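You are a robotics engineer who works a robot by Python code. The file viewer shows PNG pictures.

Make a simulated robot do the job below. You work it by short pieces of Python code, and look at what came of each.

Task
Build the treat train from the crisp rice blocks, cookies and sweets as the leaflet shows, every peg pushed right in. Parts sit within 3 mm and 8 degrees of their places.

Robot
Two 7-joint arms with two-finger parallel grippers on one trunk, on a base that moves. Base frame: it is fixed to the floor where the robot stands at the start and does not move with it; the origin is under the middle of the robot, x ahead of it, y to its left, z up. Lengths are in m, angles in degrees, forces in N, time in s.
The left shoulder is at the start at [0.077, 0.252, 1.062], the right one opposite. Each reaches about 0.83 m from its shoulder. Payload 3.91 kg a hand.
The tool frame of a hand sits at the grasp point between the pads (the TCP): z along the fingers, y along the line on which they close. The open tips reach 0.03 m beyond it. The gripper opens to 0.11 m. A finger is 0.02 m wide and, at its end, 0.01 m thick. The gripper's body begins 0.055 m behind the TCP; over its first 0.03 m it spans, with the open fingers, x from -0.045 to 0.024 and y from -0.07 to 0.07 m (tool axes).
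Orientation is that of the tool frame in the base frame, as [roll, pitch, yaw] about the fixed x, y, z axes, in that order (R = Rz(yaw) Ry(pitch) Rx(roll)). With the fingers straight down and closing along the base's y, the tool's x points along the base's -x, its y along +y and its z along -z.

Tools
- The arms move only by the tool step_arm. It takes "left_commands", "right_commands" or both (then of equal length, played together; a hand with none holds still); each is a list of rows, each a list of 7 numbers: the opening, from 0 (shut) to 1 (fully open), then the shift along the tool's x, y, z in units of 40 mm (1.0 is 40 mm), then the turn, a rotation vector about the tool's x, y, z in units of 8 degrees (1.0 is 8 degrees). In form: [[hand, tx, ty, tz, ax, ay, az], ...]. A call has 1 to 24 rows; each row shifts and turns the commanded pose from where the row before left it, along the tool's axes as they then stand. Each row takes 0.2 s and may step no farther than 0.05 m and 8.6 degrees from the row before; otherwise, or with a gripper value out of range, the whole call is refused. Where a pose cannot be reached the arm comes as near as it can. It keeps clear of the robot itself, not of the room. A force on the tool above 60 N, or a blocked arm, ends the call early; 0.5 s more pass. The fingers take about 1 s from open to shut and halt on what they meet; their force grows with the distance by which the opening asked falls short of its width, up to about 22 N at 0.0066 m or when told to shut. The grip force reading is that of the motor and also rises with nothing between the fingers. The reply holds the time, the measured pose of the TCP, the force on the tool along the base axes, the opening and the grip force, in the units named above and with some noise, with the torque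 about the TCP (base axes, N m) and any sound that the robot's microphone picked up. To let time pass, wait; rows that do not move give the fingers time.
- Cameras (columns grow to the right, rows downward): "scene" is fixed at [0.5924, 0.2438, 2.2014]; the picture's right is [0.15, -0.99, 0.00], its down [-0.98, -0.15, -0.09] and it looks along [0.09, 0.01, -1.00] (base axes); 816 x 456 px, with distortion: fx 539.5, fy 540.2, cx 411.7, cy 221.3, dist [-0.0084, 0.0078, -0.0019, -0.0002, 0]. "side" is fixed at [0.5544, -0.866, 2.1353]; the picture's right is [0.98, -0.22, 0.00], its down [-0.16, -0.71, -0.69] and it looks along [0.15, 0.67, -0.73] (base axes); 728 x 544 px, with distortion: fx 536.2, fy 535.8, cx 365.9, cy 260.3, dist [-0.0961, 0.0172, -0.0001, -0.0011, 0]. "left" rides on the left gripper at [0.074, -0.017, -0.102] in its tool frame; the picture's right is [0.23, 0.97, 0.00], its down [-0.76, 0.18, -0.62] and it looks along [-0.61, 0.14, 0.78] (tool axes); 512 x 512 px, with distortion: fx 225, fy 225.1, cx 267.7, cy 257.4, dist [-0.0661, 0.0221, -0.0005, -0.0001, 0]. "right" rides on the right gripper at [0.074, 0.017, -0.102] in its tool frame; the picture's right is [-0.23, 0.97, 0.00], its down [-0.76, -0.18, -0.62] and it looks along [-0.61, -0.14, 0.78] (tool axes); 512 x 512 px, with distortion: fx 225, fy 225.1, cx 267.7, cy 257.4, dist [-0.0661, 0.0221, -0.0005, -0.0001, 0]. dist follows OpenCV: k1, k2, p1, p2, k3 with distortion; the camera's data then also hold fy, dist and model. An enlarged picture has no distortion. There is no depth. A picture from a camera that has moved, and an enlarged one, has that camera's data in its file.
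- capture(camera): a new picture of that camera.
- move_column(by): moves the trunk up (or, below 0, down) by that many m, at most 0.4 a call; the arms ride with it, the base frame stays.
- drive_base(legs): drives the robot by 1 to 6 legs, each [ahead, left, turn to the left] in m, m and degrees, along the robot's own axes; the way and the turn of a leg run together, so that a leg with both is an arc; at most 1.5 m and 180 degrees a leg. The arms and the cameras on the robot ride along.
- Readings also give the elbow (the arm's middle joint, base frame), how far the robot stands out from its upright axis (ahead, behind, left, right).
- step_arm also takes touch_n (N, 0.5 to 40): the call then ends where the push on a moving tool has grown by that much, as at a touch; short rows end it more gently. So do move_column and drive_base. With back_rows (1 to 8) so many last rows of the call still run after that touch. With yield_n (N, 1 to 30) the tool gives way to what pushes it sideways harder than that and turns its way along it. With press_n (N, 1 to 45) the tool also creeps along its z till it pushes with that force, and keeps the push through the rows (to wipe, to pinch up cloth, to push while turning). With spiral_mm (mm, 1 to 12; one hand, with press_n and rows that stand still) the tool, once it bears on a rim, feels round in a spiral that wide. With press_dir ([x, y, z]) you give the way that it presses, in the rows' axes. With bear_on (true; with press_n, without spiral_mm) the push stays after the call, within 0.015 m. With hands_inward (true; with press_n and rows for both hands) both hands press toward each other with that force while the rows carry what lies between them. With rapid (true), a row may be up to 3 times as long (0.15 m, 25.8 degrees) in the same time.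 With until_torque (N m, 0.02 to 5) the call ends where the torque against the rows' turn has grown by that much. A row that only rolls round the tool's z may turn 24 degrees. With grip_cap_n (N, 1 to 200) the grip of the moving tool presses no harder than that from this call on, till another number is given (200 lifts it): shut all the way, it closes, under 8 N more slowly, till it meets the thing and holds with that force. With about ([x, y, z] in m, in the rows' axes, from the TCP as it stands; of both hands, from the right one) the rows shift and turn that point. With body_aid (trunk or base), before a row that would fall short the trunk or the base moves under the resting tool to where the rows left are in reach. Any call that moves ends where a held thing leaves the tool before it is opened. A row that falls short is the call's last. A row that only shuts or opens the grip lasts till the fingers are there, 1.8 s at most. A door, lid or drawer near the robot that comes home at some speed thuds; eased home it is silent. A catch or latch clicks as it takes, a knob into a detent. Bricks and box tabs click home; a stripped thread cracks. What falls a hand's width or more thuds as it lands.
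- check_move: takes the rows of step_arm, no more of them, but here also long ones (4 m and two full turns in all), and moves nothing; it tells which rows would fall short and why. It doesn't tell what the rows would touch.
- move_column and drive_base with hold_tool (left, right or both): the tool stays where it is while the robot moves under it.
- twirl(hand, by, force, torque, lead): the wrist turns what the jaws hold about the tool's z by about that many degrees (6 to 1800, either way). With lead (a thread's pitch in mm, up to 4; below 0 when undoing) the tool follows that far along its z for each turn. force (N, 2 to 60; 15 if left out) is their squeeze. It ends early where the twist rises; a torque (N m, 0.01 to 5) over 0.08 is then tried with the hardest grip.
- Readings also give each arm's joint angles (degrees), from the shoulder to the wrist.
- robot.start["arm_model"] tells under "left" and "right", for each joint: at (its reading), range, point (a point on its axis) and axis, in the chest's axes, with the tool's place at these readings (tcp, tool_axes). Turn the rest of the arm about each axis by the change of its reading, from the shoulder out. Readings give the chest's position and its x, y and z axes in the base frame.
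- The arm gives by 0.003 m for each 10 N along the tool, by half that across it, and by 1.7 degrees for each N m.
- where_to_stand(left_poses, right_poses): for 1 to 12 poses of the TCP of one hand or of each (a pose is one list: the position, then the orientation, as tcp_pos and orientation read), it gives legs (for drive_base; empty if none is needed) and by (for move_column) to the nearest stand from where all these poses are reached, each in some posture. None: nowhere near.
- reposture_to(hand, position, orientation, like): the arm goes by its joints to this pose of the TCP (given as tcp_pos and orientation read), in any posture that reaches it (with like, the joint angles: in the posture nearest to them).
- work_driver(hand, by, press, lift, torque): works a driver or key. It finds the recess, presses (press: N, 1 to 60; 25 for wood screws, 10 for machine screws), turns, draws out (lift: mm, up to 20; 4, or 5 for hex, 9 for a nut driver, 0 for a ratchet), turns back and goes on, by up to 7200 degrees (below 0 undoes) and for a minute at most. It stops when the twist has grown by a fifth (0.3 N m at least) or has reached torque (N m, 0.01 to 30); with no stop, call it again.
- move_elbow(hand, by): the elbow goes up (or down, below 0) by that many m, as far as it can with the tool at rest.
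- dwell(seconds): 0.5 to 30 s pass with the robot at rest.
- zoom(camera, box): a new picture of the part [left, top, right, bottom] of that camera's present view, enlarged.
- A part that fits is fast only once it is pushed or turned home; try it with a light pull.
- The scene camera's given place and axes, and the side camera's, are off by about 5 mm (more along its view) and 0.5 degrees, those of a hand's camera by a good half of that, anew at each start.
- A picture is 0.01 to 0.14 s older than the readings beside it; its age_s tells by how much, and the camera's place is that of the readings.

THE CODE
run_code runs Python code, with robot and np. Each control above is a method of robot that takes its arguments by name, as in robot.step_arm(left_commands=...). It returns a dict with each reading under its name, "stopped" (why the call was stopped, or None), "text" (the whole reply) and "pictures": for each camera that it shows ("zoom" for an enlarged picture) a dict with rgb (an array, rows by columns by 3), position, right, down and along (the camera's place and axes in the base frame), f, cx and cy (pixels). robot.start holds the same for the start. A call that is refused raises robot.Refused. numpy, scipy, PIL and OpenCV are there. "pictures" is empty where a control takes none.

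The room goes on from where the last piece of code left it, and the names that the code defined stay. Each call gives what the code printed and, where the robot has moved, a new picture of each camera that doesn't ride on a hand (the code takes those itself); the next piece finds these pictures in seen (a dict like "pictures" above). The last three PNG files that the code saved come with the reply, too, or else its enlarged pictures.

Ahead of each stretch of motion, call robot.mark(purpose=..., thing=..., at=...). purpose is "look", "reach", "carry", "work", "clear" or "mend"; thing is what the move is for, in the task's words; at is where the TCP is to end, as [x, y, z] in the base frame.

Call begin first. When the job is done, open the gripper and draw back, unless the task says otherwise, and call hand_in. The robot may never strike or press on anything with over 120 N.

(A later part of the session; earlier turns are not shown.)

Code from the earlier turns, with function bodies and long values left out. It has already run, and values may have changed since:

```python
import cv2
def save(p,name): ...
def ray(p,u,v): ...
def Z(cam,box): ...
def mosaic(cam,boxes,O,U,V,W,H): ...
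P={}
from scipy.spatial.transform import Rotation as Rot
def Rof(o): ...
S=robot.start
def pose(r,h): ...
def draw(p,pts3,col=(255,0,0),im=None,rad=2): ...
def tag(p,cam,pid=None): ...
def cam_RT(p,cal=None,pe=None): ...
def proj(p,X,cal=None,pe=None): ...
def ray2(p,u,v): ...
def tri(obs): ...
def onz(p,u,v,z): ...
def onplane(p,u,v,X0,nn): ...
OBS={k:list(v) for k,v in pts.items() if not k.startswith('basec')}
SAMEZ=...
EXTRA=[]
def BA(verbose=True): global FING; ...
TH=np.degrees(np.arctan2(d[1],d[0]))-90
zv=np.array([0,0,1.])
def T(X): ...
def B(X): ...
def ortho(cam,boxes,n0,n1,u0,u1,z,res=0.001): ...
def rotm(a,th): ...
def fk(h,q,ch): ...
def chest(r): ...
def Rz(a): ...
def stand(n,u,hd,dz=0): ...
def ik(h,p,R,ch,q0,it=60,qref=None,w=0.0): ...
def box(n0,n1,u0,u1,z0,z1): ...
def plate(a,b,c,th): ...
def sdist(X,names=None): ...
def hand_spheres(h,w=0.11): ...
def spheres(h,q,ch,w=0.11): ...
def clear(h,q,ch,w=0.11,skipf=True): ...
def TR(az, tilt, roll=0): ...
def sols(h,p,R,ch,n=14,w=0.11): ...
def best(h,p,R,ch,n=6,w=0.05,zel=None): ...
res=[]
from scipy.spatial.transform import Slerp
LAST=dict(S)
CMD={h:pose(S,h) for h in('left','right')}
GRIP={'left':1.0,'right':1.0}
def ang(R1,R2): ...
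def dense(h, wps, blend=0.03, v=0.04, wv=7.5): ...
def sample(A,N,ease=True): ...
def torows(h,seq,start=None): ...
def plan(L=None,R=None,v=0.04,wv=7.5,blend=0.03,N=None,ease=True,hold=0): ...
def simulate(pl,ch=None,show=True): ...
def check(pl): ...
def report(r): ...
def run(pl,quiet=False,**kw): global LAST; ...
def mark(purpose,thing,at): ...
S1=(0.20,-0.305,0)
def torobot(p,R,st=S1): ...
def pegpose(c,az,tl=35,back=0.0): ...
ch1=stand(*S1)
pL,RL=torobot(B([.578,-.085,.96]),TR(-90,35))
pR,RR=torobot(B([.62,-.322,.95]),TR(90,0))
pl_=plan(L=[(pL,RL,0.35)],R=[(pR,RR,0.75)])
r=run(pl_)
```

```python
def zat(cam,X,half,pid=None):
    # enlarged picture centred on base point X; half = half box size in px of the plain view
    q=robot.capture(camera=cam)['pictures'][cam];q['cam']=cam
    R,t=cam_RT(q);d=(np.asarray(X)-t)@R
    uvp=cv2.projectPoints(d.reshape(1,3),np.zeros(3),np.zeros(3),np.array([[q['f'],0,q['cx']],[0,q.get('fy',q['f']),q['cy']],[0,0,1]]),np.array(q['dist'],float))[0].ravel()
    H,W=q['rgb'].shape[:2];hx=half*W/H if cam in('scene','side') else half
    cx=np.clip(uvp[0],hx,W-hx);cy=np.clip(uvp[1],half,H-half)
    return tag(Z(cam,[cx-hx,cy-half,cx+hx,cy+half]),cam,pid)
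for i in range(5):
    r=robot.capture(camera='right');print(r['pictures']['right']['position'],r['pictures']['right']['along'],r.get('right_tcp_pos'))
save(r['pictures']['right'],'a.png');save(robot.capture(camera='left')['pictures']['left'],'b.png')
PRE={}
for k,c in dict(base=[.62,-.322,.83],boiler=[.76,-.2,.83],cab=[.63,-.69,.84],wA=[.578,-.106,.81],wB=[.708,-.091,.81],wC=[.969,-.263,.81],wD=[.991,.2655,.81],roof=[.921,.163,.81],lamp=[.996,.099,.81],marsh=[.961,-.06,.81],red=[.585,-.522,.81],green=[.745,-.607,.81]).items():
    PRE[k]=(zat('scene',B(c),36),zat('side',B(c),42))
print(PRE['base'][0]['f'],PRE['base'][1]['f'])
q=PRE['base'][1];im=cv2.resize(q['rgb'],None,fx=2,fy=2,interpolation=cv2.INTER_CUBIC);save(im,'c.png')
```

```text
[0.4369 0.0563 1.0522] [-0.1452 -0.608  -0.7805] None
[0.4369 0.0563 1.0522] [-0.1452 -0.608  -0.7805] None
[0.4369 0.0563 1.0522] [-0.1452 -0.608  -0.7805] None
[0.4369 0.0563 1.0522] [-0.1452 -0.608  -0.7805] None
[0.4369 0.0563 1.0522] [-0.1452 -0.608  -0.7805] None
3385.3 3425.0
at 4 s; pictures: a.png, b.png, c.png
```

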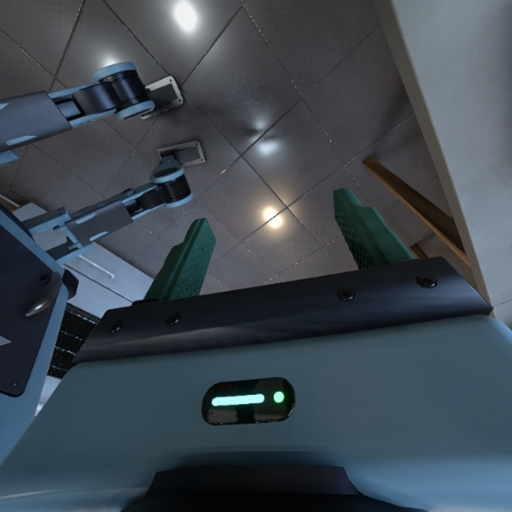

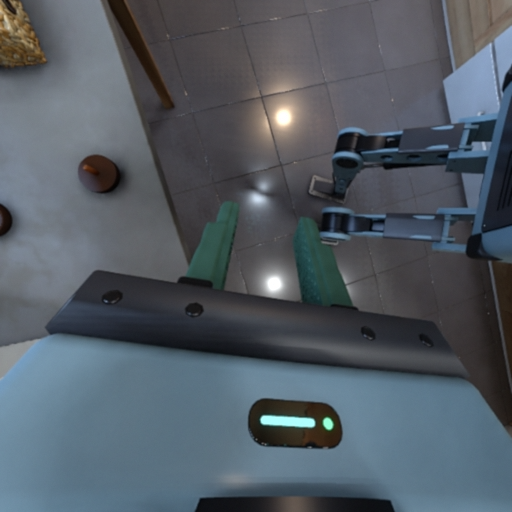

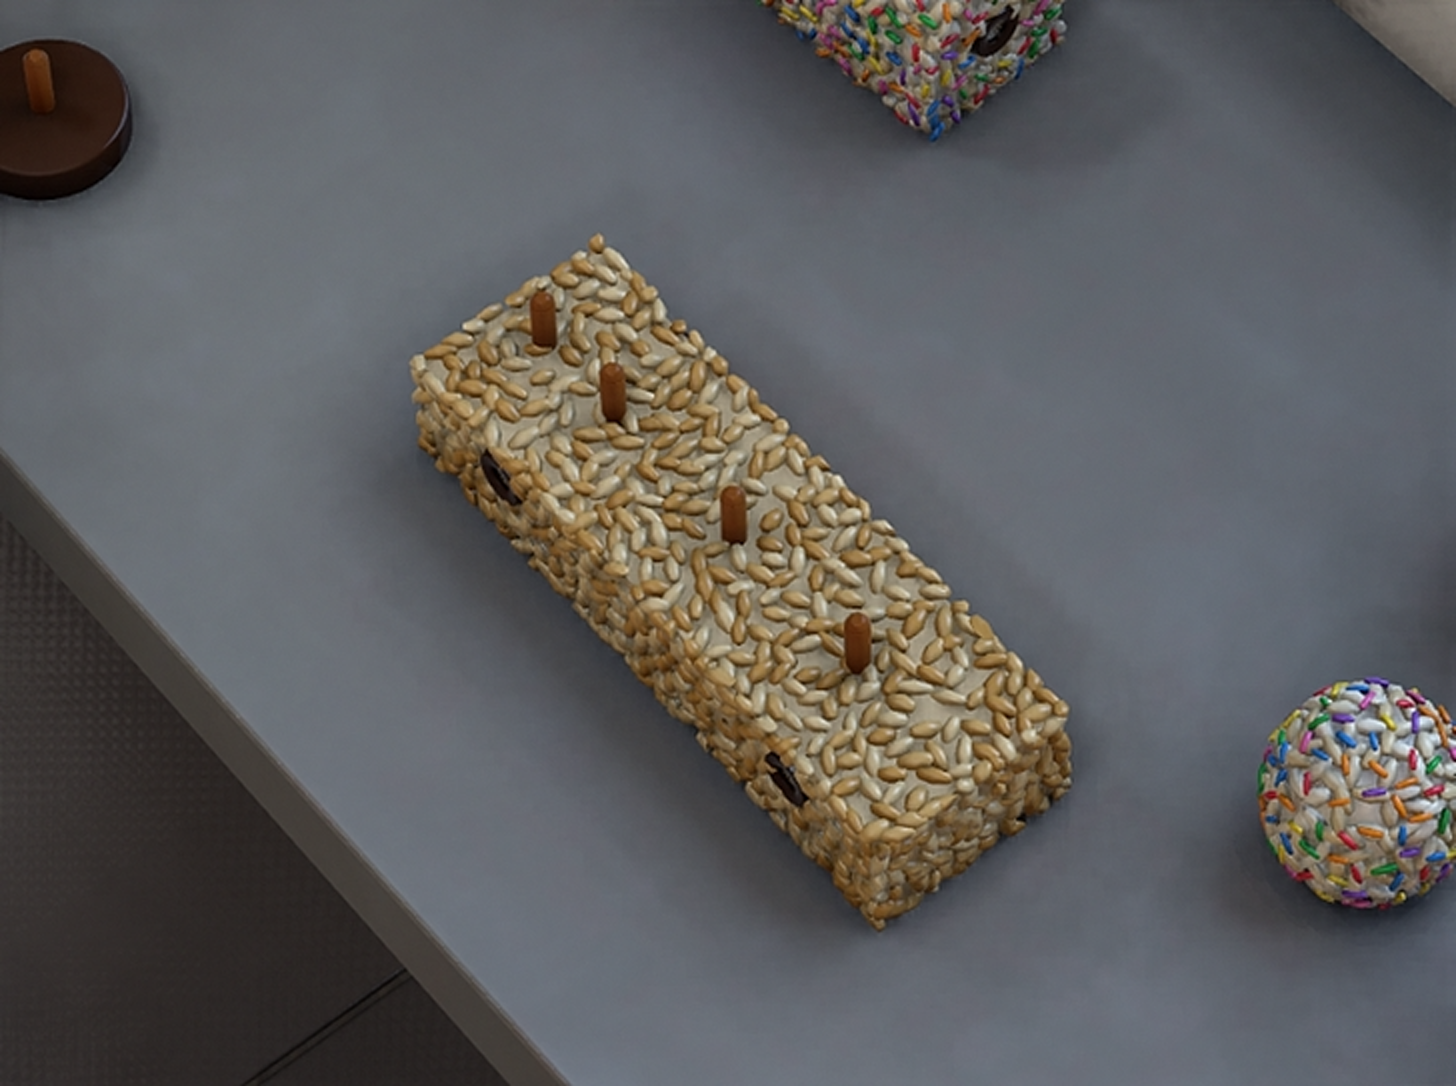

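```python
L1a=zat('left',B([.578,-.106,.82]),42,'L1');L1b=zat('left',B([.61,-.255,.84]),42,'L1')
def drive_to(st):
    global LAST
    x,y,hd=LAST['robot x, y, heading'];tgt=B([st[0],st[1],0]);d=Rz(-hd)@(tgt-[x,y,0]);th=TH+st[2]-hd
    k=1 if abs(th)<1e-3 else np.radians(th)/2/np.sin(np.radians(th)/2);d=Rz(-th/2)@d*k
    print('leg',d[:2],th)
    r=robot.drive_base(legs=[[float(d[0]),float(d[1]),float(th)]]);LAST=r
    for h in CMD: CMD[h]=pose(r,h)
    x,y,hd=r['robot x, y, heading'];print('stand',T([x,y,0]),hd-TH);report(r);return r
mark('reach','crisp rice base block',B([.62,-.322,.95]))
r=drive_to(S1)
save(robot.capture(camera='right')['pictures']['right'],'a.png');save(robot.capture(camera='left')['pictures']['left'],'b.png')
save(np.hstack([L1a['rgb'],L1b['rgb']]),'c.png')
```

```text
leg [ 0.2696058  -0.25475653] 27.33763667544141
stand [ 0.20236043 -0.31012982  0.        ] -0.8376366754414093
t 6.9 stopped: None
left T [ 0.5825 -0.0896  0.9588] err mm [0. 0. 0.] deg 0.00 F [-0.2  0.1  0.5] w 0.0389 gf 0.1 q [130, 76, -87, 132, -62, 67, -36] elb [0.39 0.26 1.08]
right T [ 0.6238 -0.3277  0.9495] err mm [0. 0. 0.] deg 0.00 F [0.6 1.  0. ] w 0.0829 gf 0.0 q [136, 18, -91, 108, -77, 89, 1] elb [ 0.59 -0.64  1.14]
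at 7 s; pictures: scene, side, a.png, b.png, c.png
```

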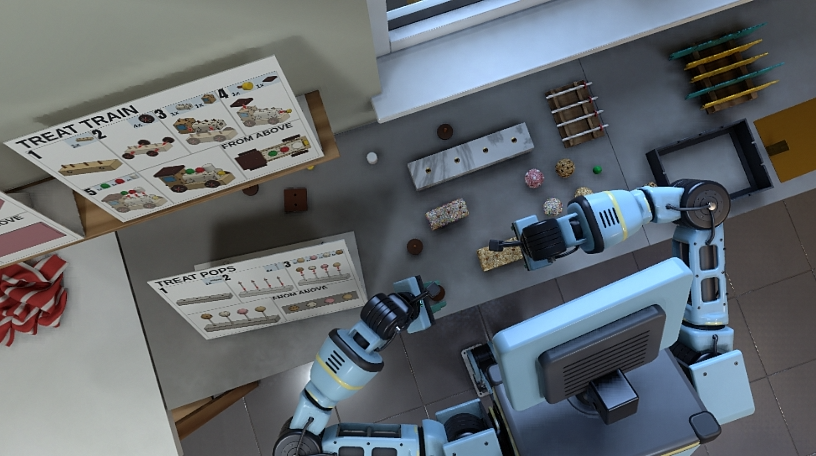

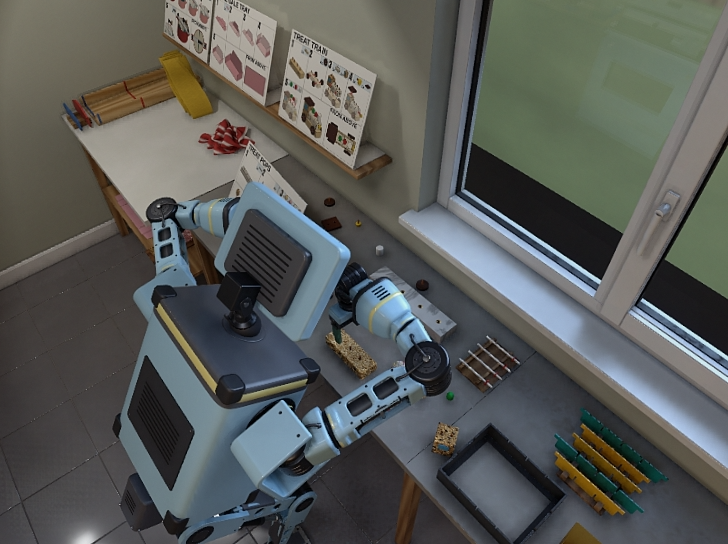

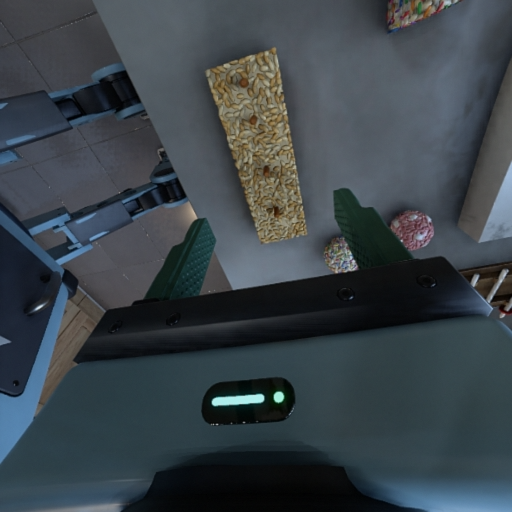

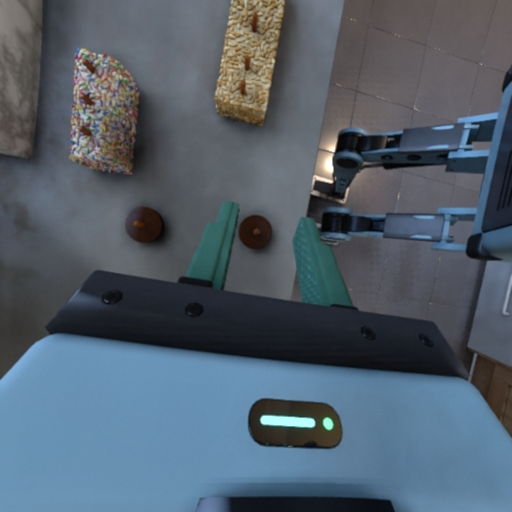

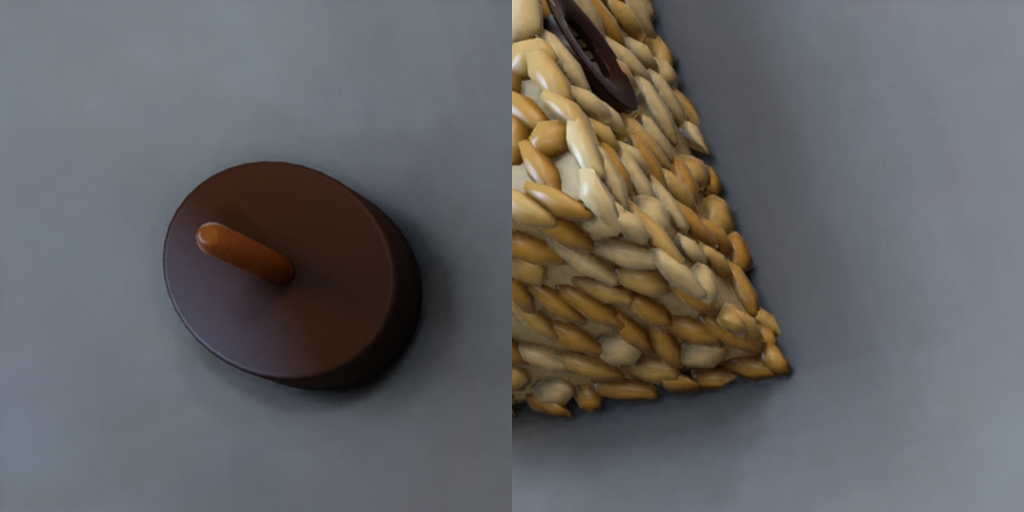

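```python
TILES=[]
def tiles(items,name='a.png',sz=128,up=2,cols=4,gain=1.25):
    # items: (key,picture,X); tile is centred on the predicted point
    global TILES
    TILES=[];ims=[]
    for k,q,X in items:
        c=proj(q,X);M=np.array([[1/up,0,c[0]-sz/2],[0,1/up,c[1]-sz/2]])
        im=cv2.warpAffine(q['rgb'],M,(sz*up,sz*up),flags=cv2.INTER_CUBIC|cv2.WARP_INVERSE_MAP);im=np.clip(im*gain,0,255).astype(np.uint8)
        m=sz*up//2
        for a,b in(((m-22,m),(m-14,m)),((m+14,m),(m+22,m)),((m,m-22),(m,m-14)),((m,m+14),(m,m+22))): cv2.line(im,a,b,(0,255,255),1)
        cv2.circle(im,(m,m),1,(0,255,255),-1)
        cv2.putText(im,'%d %s'%(len(ims),k),(3,14),0,0.45,(255,255,255),1);ims.append(im);TILES.append((k,q,c,up,sz*up,cols))
    while len(ims)%cols: ims.append(np.zeros_like(ims[0]))
    save(np.vstack([np.hstack(ims[i:i+cols]) for i in range(0,len(ims),cols)]),name)
def picked(i,x,y):
    k,q,c,up,s,cols=TILES[i];return (q,c[0]+(x-(i%cols)*s-s/2)/up,c[1]+(y-(i//cols)*s-s/2)/up)
def add(picks,sg=1.5):
    for i,(x,y) in picks.items(): OBS.setdefault(TILES[i][0],[]).append(picked(i,x,y)+(sg,))
it=[(k,zat('right',P[k],42,'R2'),P[k]) for k in('basepeg1','basepeg2','basepeg3','basepeg4')]
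it+=[(k,zat('left',P[k],42,'L2'),P[k]) for k in('basepeg1','basepeg2','basepeg3','wA_tip','wB_tip','boil1','boil2','boil3')]
it+=[('wA_tip',L1a,P['wA_tip'])]
tiles(it)
```

```text
at 7 s; pictures: a.png
```

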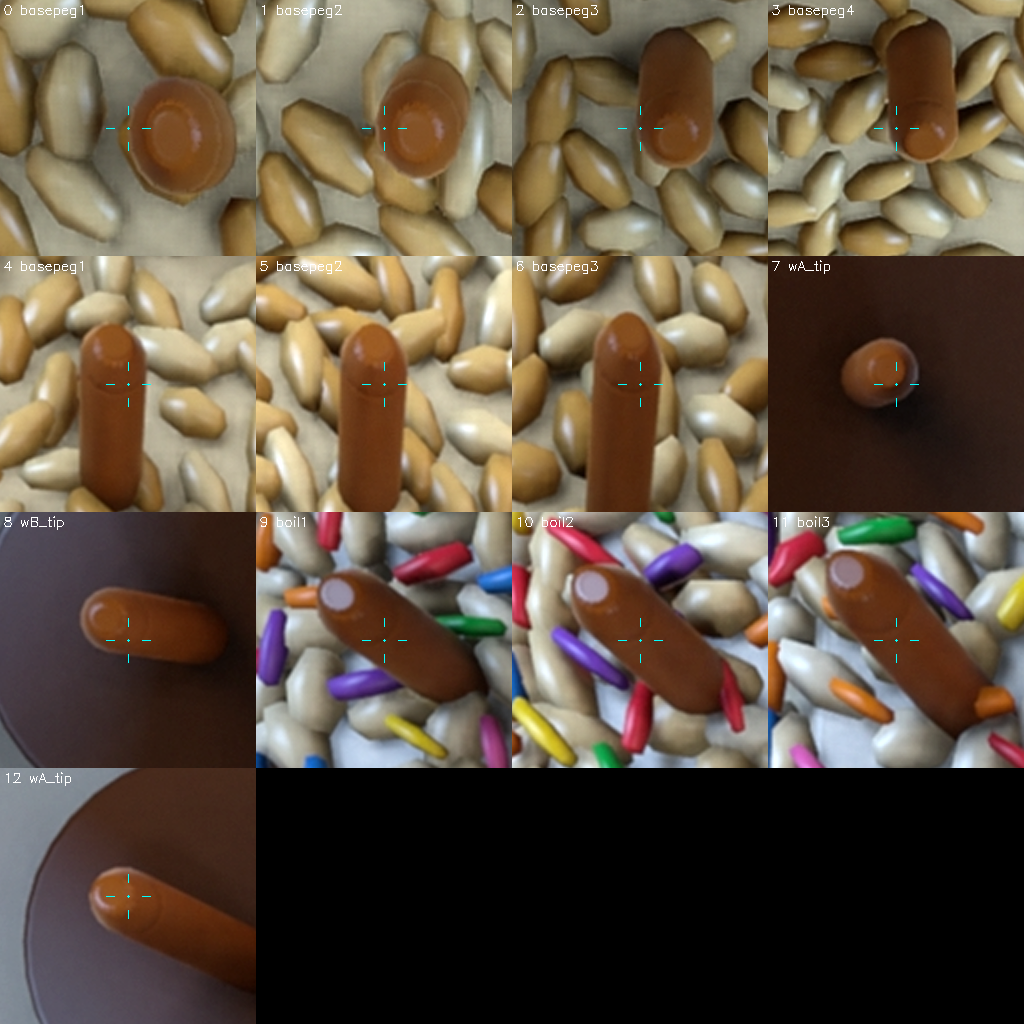

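```python
for k in OBS: OBS[k]=[o[:3]+(3.0,) for o in OBS[k]]
add({0:(172,135),1:(416,131),2:(676,135),3:(924,136),4:(110,346),5:(370,343),6:(627,330),7:(889,367),8:(106,615),9:(337,593),10:(591,587),11:(847,571),12:(113,888)},1.0)
X,SD,pe=BA()
it=[]
for k,g in (('basepeg1','base'),('basepeg4','base'),('boil1','boiler'),('boil3','boiler'),('wA_tip','wA'),('wB_tip','wB'),('wC_tip','wC'),('cabp1','cab'),('cabp2','cab'),('roofh1','roof')):
    it+=[(k,PRE[g][0],P[k]),(k,PRE[g][1],P[k])]
tiles(it,sz=64,up=4)
```

```text
cost 11.842889420329183 284 fing [0.00968911 0.00070043 0.02994236]
scene [ 0.4 -1.5  2.4] [0.57 0.11 0.01] sd [3.6 3.5 4.6] [0.15 0.15 0.19]
side [ 0.3  0.2 -6.2] [0.04 0.08 0.07] sd [3.5 3.7 5.5] [0.13 0.13 0.19]
left [ 0.3 -2.   1. ] [-0.26 -0.06  0.13] sd [0.4 0.4 1.2] [0.12 0.11 0.07]
right [-0.8  2.9  0.7] [-0.25 -0.13 -0.23] sd [0.4 0.6 1.2] [0.2  0.13 0.1 ]
at 7 s; pictures: a.png
```

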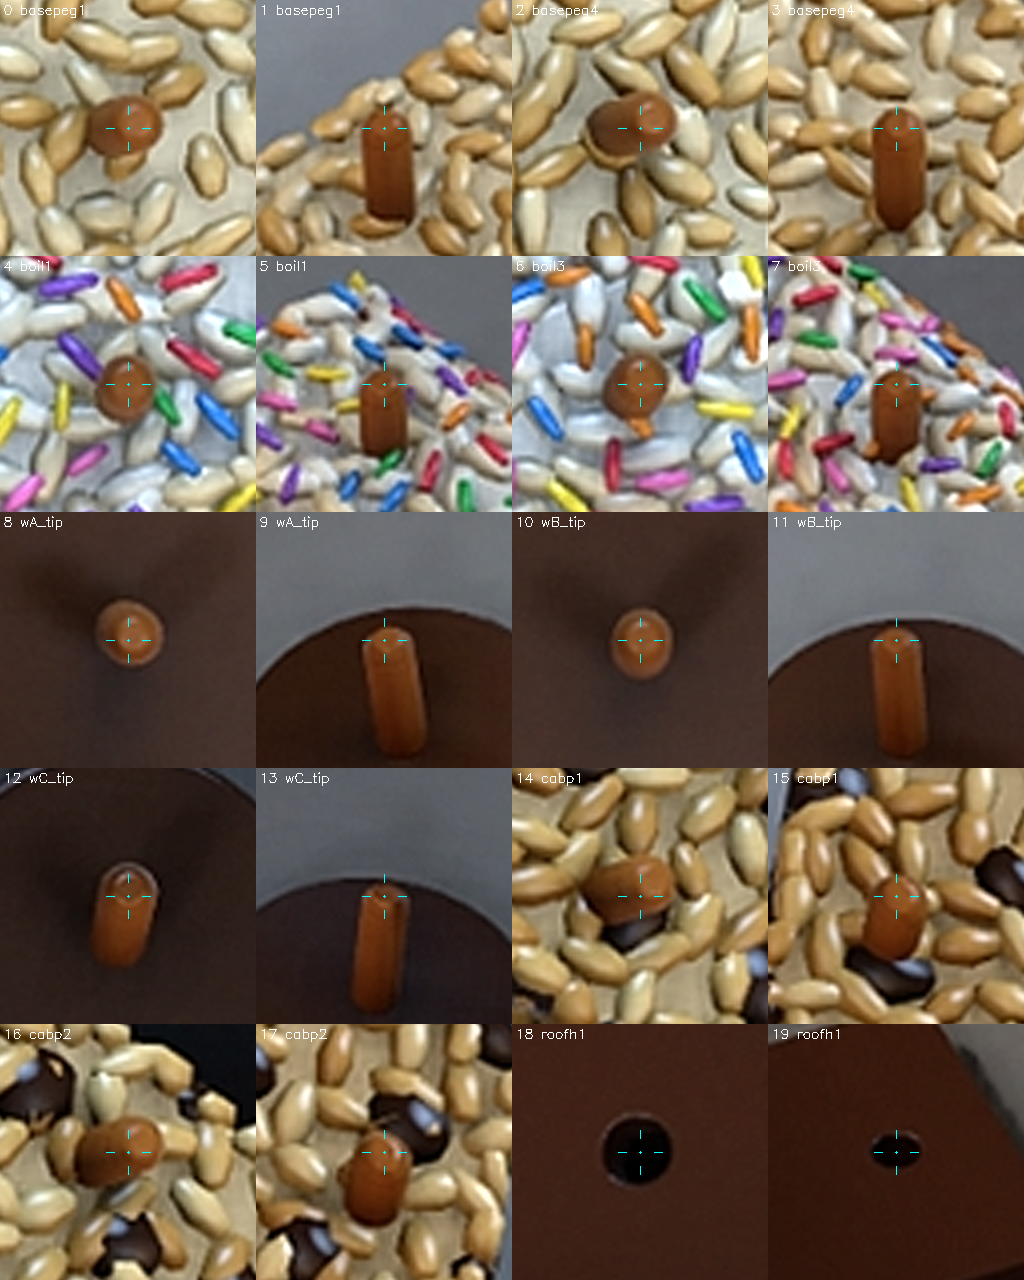

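```python
add({0:(136,123),1:(386,116),2:(653,118),3:(899,118),4:(127,380),5:(384,380),6:(640,378),7:(896,380),8:(131,634),9:(387,638),10:(641,640),11:(896,637),12:(129,885),13:(384,894),14:(657,882),15:(898,886),16:(144,1143),17:(384,1141),18:(637,1150),19:(896,1150)},1.0)
X,SD,pe=BA()
for k in X: print(k,np.round(T(X[k]),4),np.round(SD[k]*1e3,1))
# wheel outline on the oblique left view
def circ(c,r,ax=zv,n=48):
    a=np.cross(ax,[0.3,0.5,0.81]);a/=np.linalg.norm(a);b=np.cross(ax,a);t=np.linspace(0,2*np.pi,n,endpoint=False)
    return np.asarray(c)+r*(np.cos(t)[:,None]*a+np.sin(t)[:,None]*b)
def dots(q,Xs,im=None,up=2,col=(0,255,255),gain=1.3):
    if im is None: im=np.clip(cv2.resize(q['rgb'],None,fx=up,fy=up,interpolation=cv2.INTER_CUBIC)*gain,0,255).astype(np.uint8)
    for c in proj(q,np.array(Xs)).reshape(-1,2):
        c=(c+0.5)*up-0.5
        if np.abs(c).max()<1e4: cv2.circle(im,(int(round(c[0]*16)),int(round(c[1]*16))),18,col,-1,cv2.LINE_AA,4)
    return im
w=P['wA_tip']
save(dots(L1a,np.vstack([circ(w-zv*0.021,0.021),circ(w-zv*0.032,0.021),circ(w-zv*0.021,0.003,n=12),[w]])),'a.png')
qb=tag(Z('right',[185,35,325,250]),'right','R2')
def rect(n0,n1,u0,u1,z,k=25):
    s=np.linspace(0,1,k)[:,None];c=[B([n0,u0,z]),B([n1,u0,z]),B([n1,u1,z]),B([n0,u1,z])]
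    return np.vstack([c[i]+s*(c[(i+1)%4]-c[i]) for i in range(4)])
save(dots(qb,rect(.6215-.026,.6215+.026,-.409,-.237,.832)),'b.png')
```

```text
cost 19.184721963736763 324 fing [0.00970636 0.00081059 0.02987977]
scene [ 1.1 -1.4  5. ] [0.56 0.08 0.1 ] sd [3.5 3.2 2.8] [0.13 0.15 0.1 ]
side [-0.5  2.2 -7.8] [0.1  0.11 0.12] sd [2.9 3.4 3.7] [0.12 0.1  0.11]
left [ 0.1 -1.9  0.7] [-0.25 -0.01  0.12] sd [0.4 0.4 1.1] [0.12 0.11 0.07]
right [-0.8  3.   0.2] [-0.27 -0.14 -0.24] sd [0.4 0.6 1.1] [0.2  0.13 0.09]
basepeg1 [ 0.622  -0.2534  0.8487] [0.3 0.5 1.2]
basepeg2 [ 0.622  -0.2794  0.8489] [0.3 0.5 1.2]
basepeg3 [ 0.6219 -0.3237  0.8488] [0.4 0.6 1.2]
basepeg4 [ 0.622  -0.3676  0.8488] [0.4 0.7 1.2]
boil1 [ 0.7611 -0.1711  0.8565] [0.6 0.4 1.2]
boil2 [ 0.763  -0.1999  0.8564] [0.7 0.5 1.3]
boil3 [ 0.765  -0.2309  0.8564] [0.6 0.5 1.2]
wA_tip [ 0.5797 -0.107   0.8304] [0.3 0.4 1.2]
wA [ 0.5799 -0.1073  0.8097] [1.1 1.2 2.3]
wB_tip [ 0.7102 -0.0921  0.8305] [0.4 0.4 1.3]
wB [ 0.7102 -0.0925  0.8097] [1.4 1.4 2.3]
wC_tip [ 0.9719 -0.2647  0.8304] [1.  0.8 1.3]
wC [ 0.9717 -0.2645  0.8097] [1.9 2.  2.3]
roofh1 [0.9367 0.1592 0.8105] [1.1 1.3 2.3]
roofh2 [0.9112 0.1656 0.8105] [1.7 2.2 2.3]
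marsh [ 0.9633 -0.0616  0.8294] [1.8 2.6 4.1]
red [ 0.5868 -0.5236  0.8184] [1.3 1.5 2.4]
green [ 0.747  -0.6093  0.8184] [1.5 1.7 2.4]
cabp1 [ 0.6258 -0.6871  0.8733] [0.9 1.4 1.6]
cabp2 [ 0.6398 -0.7091  0.8733] [1.  1.4 1.6]
edge [ 0.5174 -0.6719  0.7988] [1.4 1.7 3. ]
lf1 [1.0193 0.4495 1.4153] [2.5 5.3 5.2]
lf2 [1.0181 0.0313 1.4141] [2.5 3.1 3.9]
lf3 [0.9251 0.0305 1.1273] [2.4 3.4 5. ]
lf4 [0.9242 0.4469 1.1334] [2.5 5.3 6.3]
pop_tl [0.8059 0.4657 1.0663] [2.7 6.6 6.8]
pop_tr [0.7597 0.0513 1.0632] [2.4 4.6 5.7]
pop_bl [0.6541 0.4785 0.8105] [3.1 7.4 8.6]
pop_foot [0.7997 0.046  0.7988] [2.7 3.7 3. ]
bar_c [ 0.9152 -0.143   0.8402] [1.8 1.9 2.3]
bar_c2 [ 0.8448 -0.1441  0.8402] [1.7 1.5 2.3]
barh1 [ 0.881  -0.1862  0.8402] [1.8 1.9 2.3]
barh2 [ 0.8823 -0.2646  0.8402] [1.8 1.9 2.3]
at 7 s; pictures: a.png, b.png
```

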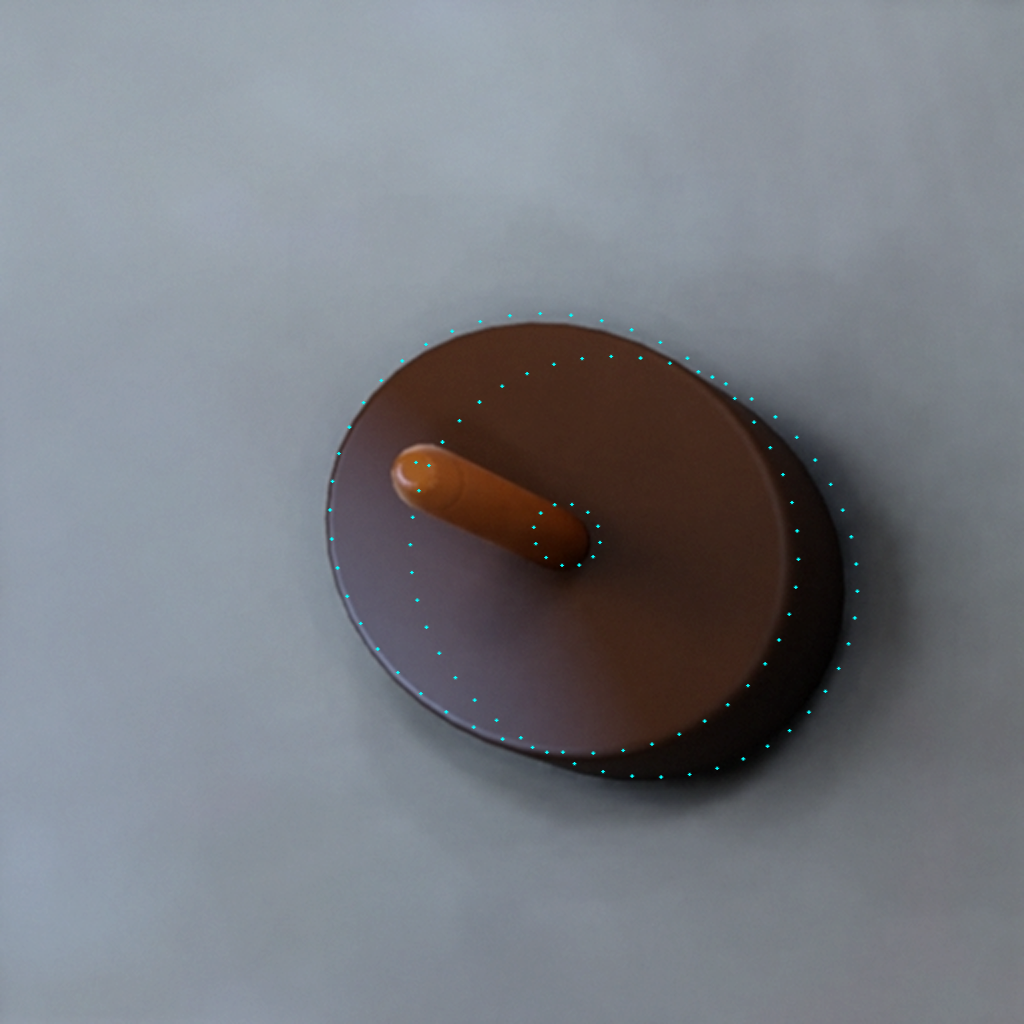

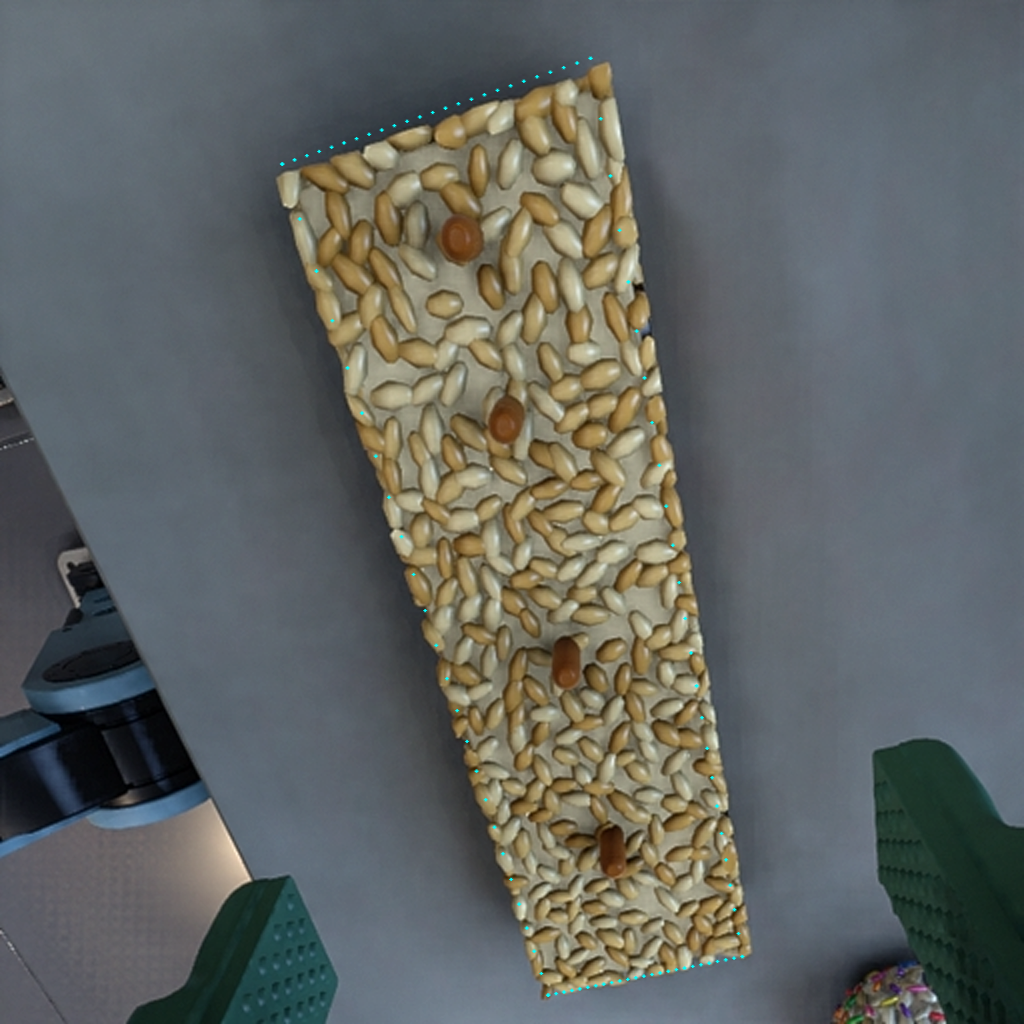

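```python
ZT=0.7995
def grip(h,g,hold=0,**kw):
    global LAST
    r=robot.step_arm(**{h+'_commands':[[g,0,0,0,0,0,0]]*(1+hold)},**kw);LAST=r;GRIP[h]=g;report(r);return r
pg=B([.622,-.3237,.838])
pl_=plan(R=[(pg+zv*0.05,TR(90,0),0.72),(pg,TR(90,0),0.72)],v=0.028)
simulate(pl_)
mark('reach','crisp rice base block',pg)
r=run(pl_)
R3=[(k,zat('right',P[k],42,'R3'),P[k]) for k in('basepeg1','basepeg2','basepeg3','basepeg4')]
tiles(R3,'a.png',sz=256,up=1)
save(robot.capture(camera='right')['pictures']['right'],'b.png')
```

```text
right 6 rows; clearance (0.067, 'balls', 'hand18', 5) ik err 0.0002 [126, 16, -100, 110, -90, 80, 2] elbow [ 0.6  -0.63  1.08]
t 8.5 stopped: None
left T [ 0.5825 -0.0893  0.9589] err mm [0.  0.2 0.1] deg 0.16 F [-0.1  0.6 -1.1] w 0.0389 gf 0.1 q [130, 76, -87, 132, -62, 68, -36] elb [0.39 0.26 1.08]
right T [ 0.6223 -0.3268  0.8386] err mm [ 0.3 -3.1  0.6] deg 0.43 F [-0.2 -1.   0. ] w 0.0797 gf 0.0 q [127, 17, -100, 110, -89, 80, 2] elb [ 0.61 -0.63  1.08]
right joints allow a turn about the tool's z of: [170.0, -170.0]
at 8 s; pictures: scene, side, a.png, b.png
```

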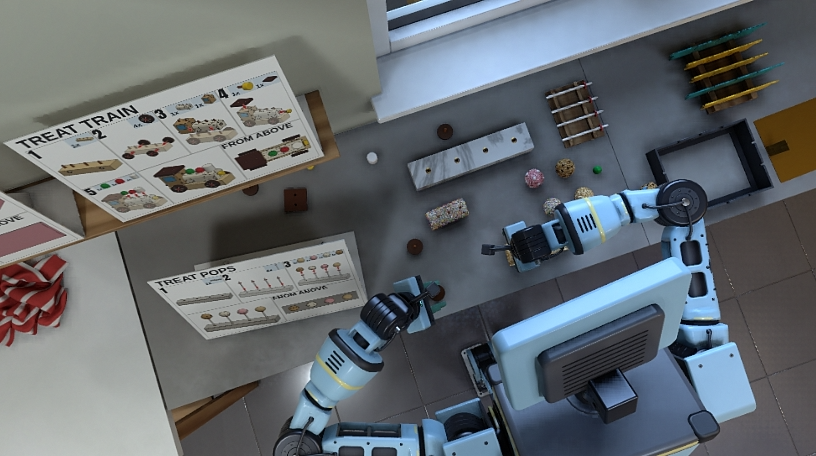

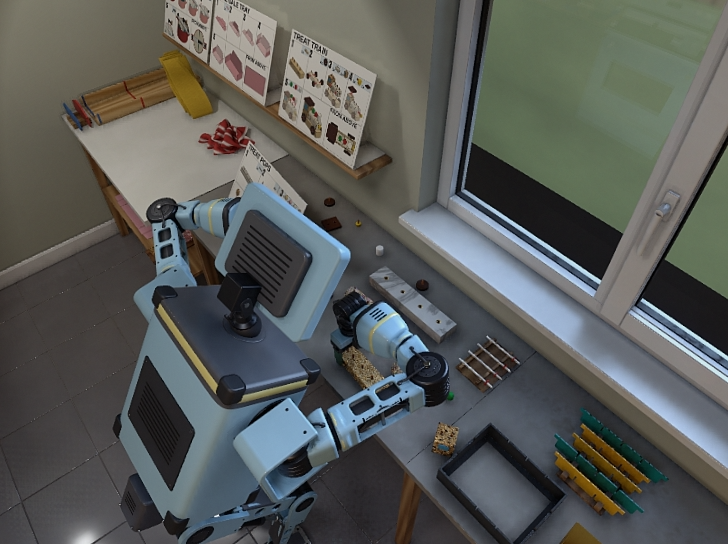

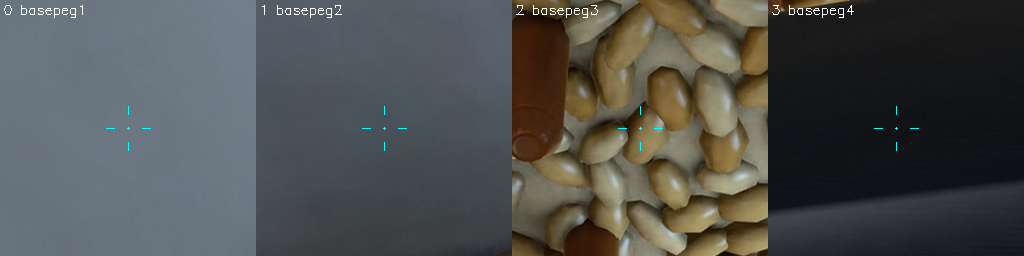

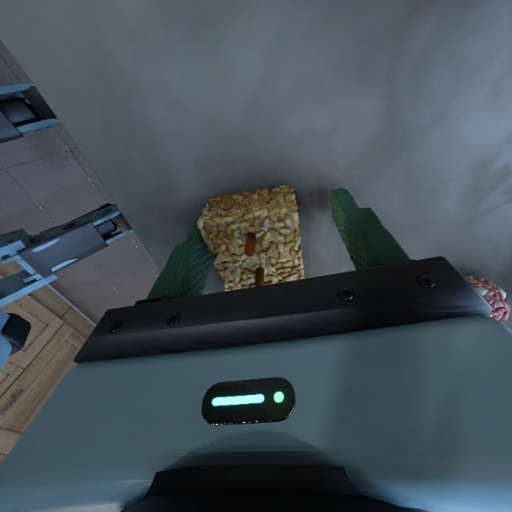

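```python
print(r['text'])
a=tag(Z('scene',[400,170,620,300]),'scene');save(a,'a.png')
b=tag(Z('side',[300,280,450,420]),'side');save(b,'b.png')
c=tag(Z('right',[170,160,330,320]),'right','R3');ql=robot.capture(camera='left')['pictures']['left'];save(np.hstack([c['rgb'],ql['rgb']]),'c.png')
```

```text
clock: 8.5
left_tcp_pos: [0.5581, 0.1891, 0.9589]
left_orientation: [-179.9, -34.9, -63.2]
left_ft_force: [-0.4, 0.5, -1.1]
left_torque: [0.02, 0.05, 0.01]
left_gripper_width: 0.0389
left_finger_force: 0.1
left_joint angles: [130.2, 76.2, -86.9, 132.4, -61.6, 67.5, -36.1]
left_elbow: [0.2305, 0.4122, 1.0767]
right_tcp_pos: [0.7029, -0.0033, 0.8386]
right_orientation: [-179.9, -0.2, 117.8]
right_ft_force: [0.3, -1.0, 0.0]
right_torque: [-0.01, -0.02, -0.01]
right_gripper_width: 0.0797
right_finger_force: 0.0
right_joint angles: [126.8, 16.8, -100.0, 110.0, -89.0, 80.2, 2.0]
right_elbow: [0.8268, -0.2782, 1.0806]
right joints allow a turn about the tool's z of: [170.0, -170.0]
trunk travel left (down, up): [-0.325, 0.189]
robot x, y, heading: [0.3228, -0.182, 26.6]
stands out: [0.48, 0.312, 0.635, 0.378]
chest position: [0.3753, -0.1523, 1.071]
chest axes: [[0.7529, 0.382, -0.5359], [-0.4525, 0.8918, -0.0001], [0.4779, 0.2426, 0.8443]]
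at 8 s; pictures: a.png, b.png, c.png
```

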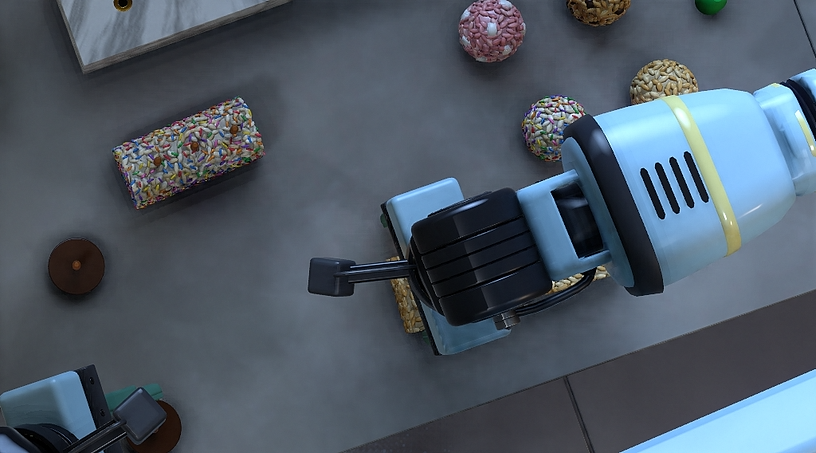

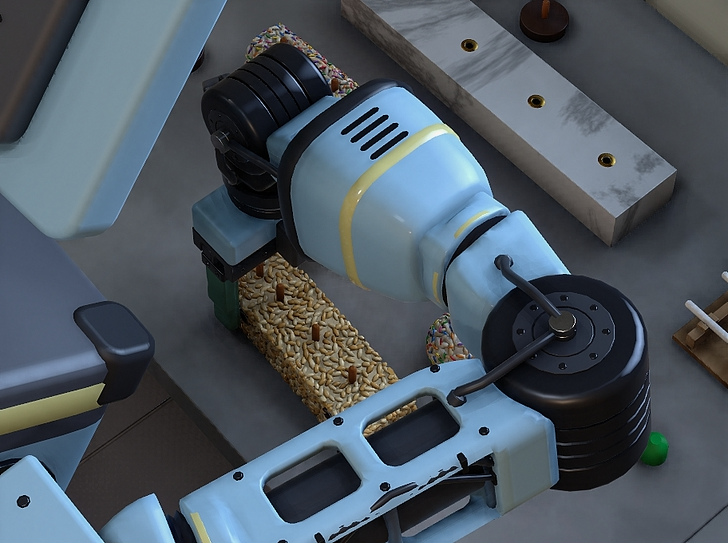

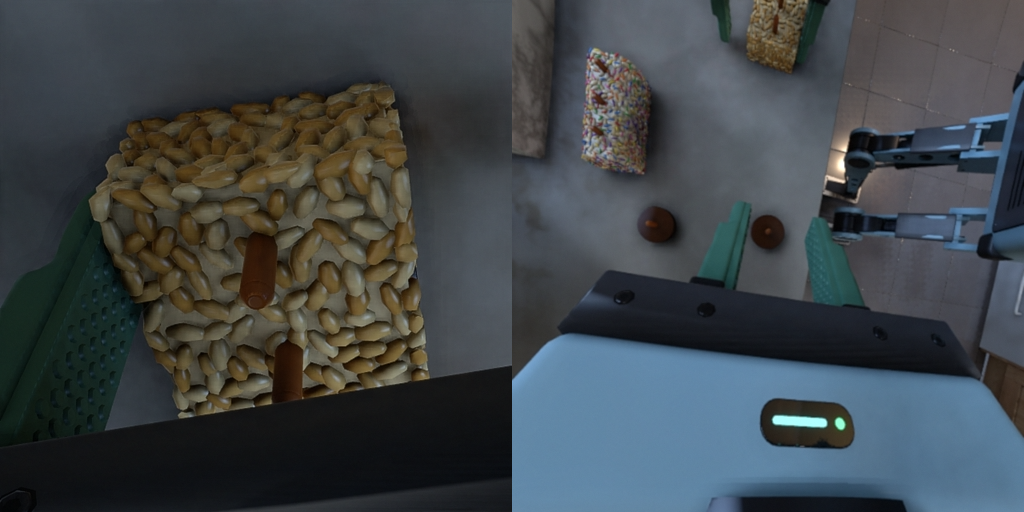

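```python
zt=0.8488
for u,v in((260,267),(280,288),(315,328),(352,369)): print(T(onz(b,u,v,zt)))
print('hand cam',T(onz(c,256,302,zt)),T(onz(R3[2][1],*picked(2,526,147)[1:],zt)))
for k in('boil1','boil3','wB_tip','green'): print(k,proj(a,P[k]))
it=[('p%d'%i,zat('side',X_,42),X_) for i,X_ in enumerate([onz(b,u,v,zt) for u,v in((260,267),(280,288),(315,328),(352,369))])]
tiles(it,sz=64,up=4)
print(ang(pose(r,'right')[1],TR(90,0)),T(pose(r,'right')[1][:,0]),T(pose(r,'right')[1][:,2]))
```

```text
[ 0.60975218 -0.32856497  0.8488    ]
[ 0.60950697 -0.35261596  0.8488    ]
[ 0.60731803 -0.39588035  0.8488    ]
[ 0.60576415 -0.43936749  0.8488    ]
hand cam [ 0.61190518 -0.32347028  0.8488    ] [ 0.61176936 -0.32346672  0.8488    ]
boil1 [157.8170593  159.98499699]
boil3 [234.58417715 128.36007248]
wB_tip [ 76.28512109 264.17348197]
green [716.51434481  -3.78631283]
0.4259501036894234 [-0.00632435  0.99997391  0.00349065] [-0.00176737  0.00347954 -0.99999238]
at 8 s; pictures: a.png
```

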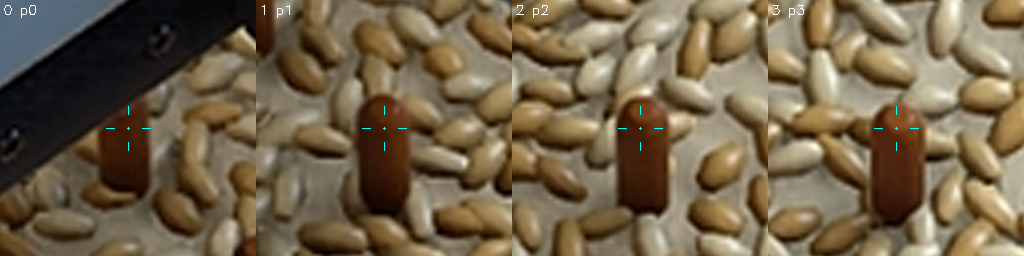

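```python
pp=[onz(*picked(i,x,y),zt) for i,(x,y) in {1:(383,105),2:(642,107),3:(897,116)}.items()];print(T(np.array(pp)))
d=T(pp[2]-pp[0]);az=np.degrees(np.arctan2(-d[1],-d[0]));print(az)
CMD['right']=pose(LAST,'right')
pg=pp[1].copy();pg[2]=0.838
pl_=plan(R=[(B([.6115,-.342,.838]),TR(az,0),0.72),(pg,TR(az,0),0.72)],v=0.02,blend=0.008)
simulate(pl_)
mark('mend','crisp rice base block',pg)
r=run(pl_)
it=[('peg1',zat('right',onz(c,256,302,zt),42,'R4'),onz(c,256,302,zt)),('peg2',zat('right',pp[0],42,'R4'),pp[0]),('peg3',zat('right',pp[1],42,'R4'),pp[1])]
tiles(it,'a.png',sz=256,up=1)
save(robot.capture(camera='right')['pictures']['right'],'b.png')
```

```text
[[ 0.61133093 -0.35019573  0.8488    ]
 [ 0.60920113 -0.39396216  0.8488    ]
 [ 0.60681428 -0.43830483  0.8488    ]]
87.0654756753624
right 5 rows; clearance (0.013, 'balls', 'hand3', 4) ik err 0.0001 [128, 29, -102, 120, -90, 80, 3] elbow [ 0.58 -0.7   1.08]
t 9.9 stopped: None
left T [ 0.5825 -0.0893  0.9588] err mm [0.  0.2 0. ] deg 0.29 F [ 0.2 -0.7 -0.1] w 0.0389 gf 0.1 q [130, 76, -87, 132, -62, 67, -36] elb [0.39 0.26 1.08]
right T [ 0.608  -0.3919  0.8392] err mm [-1.2  2.1  1.2] deg 0.55 F [-0.2  0.2  0.2] w 0.0797 gf 0.1 q [127, 28, -101, 121, -91, 80, 4] elb [ 0.58 -0.69  1.08]
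right joints allow a turn about the tool's z of: [160.0, -170.0]
at 10 s; pictures: scene, side, a.png, b.png
```

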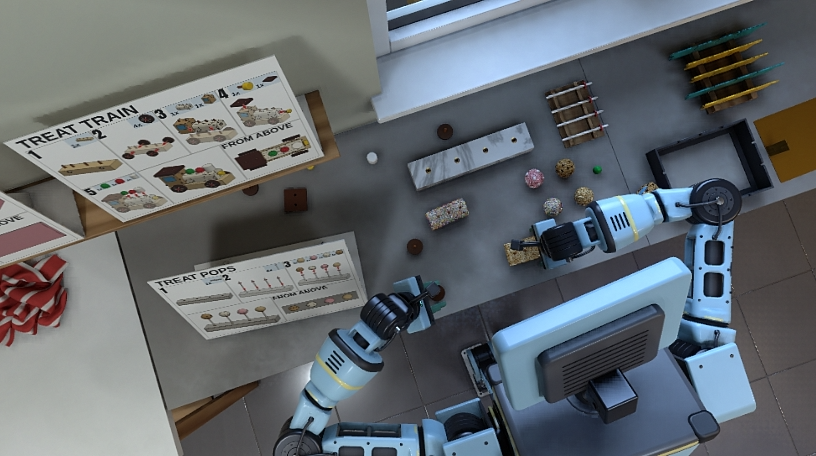

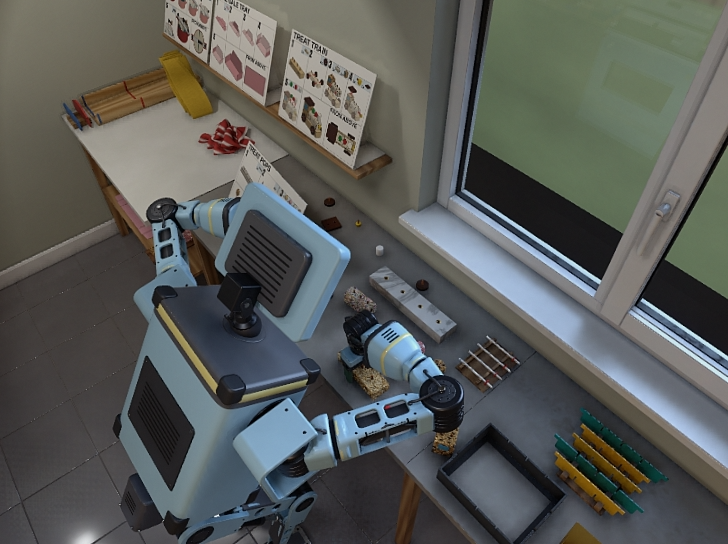

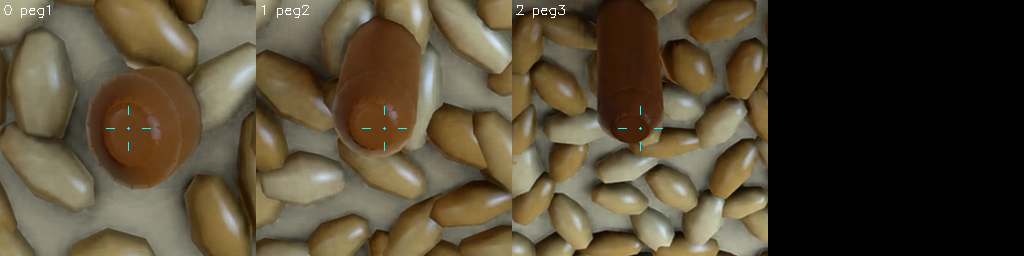

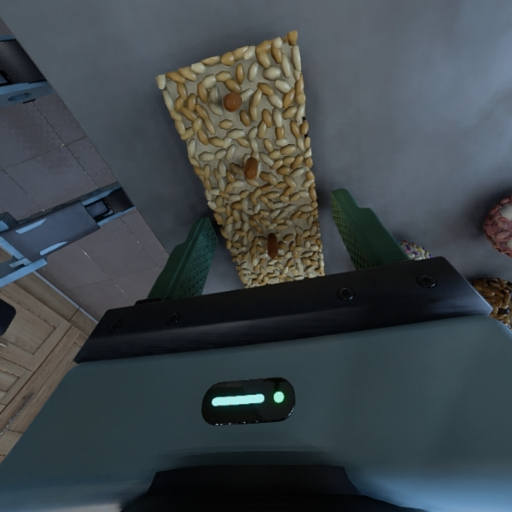

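```python
OBS['n1']=[picked(0,133,132)+(1.5,),(c,256,302,1.5)]
OBS['n2']=[picked(1,375,125)+(1.5,)];OBS['n3']=[picked(2,633,127)+(1.5,)]
q=zat('side',pp[0],42)
SAMEZ[2]+=['n1','n2','n3']
EXTRA.append(lambda X,cal:[(np.linalg.norm(X['n1']-X['n2'])-np.linalg.norm(X['basepeg1']-X['basepeg2']))/1e-4,(np.linalg.norm(X['n1']-X['n3'])-np.linalg.norm(X['basepeg1']-X['basepeg3']))/1e-4])
_tri=tri
def tri(obs):
    if len(obs)==1: return onz(*obs[0][:3],0.8488),[0]
    return _tri(obs)
X,SD,pe=BA()
for k in('n1','n2','n3','basepeg1','basepeg2','basepeg3','basepeg4','wA_tip'): print(k,np.round(T(X[k]),4),np.round(SD[k]*1e3,1))
mark('reach','crisp rice base block',pg)
r=grip('right',0.0)
```

```text
cost 19.636184573486627 349 fing [0.00970178 0.00078484 0.02986053]
scene [ 1.  -1.4  4.8] [0.56 0.08 0.1 ] sd [3.5 3.2 2.7] [0.13 0.15 0.1 ]
side [-0.4  2.3 -8.2] [0.1  0.1  0.12] sd [2.9 3.4 3.5] [0.12 0.1  0.11]
left [ 0.1 -1.9  0.7] [-0.25 -0.01  0.12] sd [0.4 0.4 1.1] [0.12 0.11 0.07]
right [-0.9  3.   0.3] [-0.27 -0.12 -0.25] sd [0.4 0.6 1.1] [0.2  0.12 0.09]
n1 [ 0.612  -0.3237  0.8486] [0.3 0.6 1.1]
n2 [ 0.6107 -0.3498  0.8487] [0.3 0.7 1.2]
n3 [ 0.6085 -0.3939  0.8485] [0.3 0.7 1.1]
basepeg1 [ 0.622  -0.2534  0.8486] [0.3 0.5 1.2]
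basepeg2 [ 0.622  -0.2795  0.8487] [0.3 0.5 1.2]
basepeg3 [ 0.6219 -0.3237  0.8486] [0.3 0.6 1.2]
basepeg4 [ 0.622  -0.3677  0.8487] [0.4 0.6 1.2]
wA_tip [ 0.5797 -0.107   0.8303] [0.3 0.4 1.2]
t 10.9 stopped: None
left T [ 0.5825 -0.0895  0.9588] err mm [0.  0.1 0. ] deg 0.16 F [-0.5  0.8  0.6] w 0.0389 gf 0.0 q [130, 76, -87, 132, -62, 67, -36] elb [0.39 0.26 1.08]
right T [ 0.6081 -0.3918  0.8393] err mm [-1.1  2.2  1.3] deg 0.60 F [ 0.1 -0.2 -0.4] w 0.0555 gf 21.5 q [127, 28, -101, 120, -91, 81, 4] elb [ 0.58 -0.7   1.08]
right joints allow a turn about the tool's z of: [160.0, -170.0]
at 11 s; pictures: scene, side, 159_zoom.png
```

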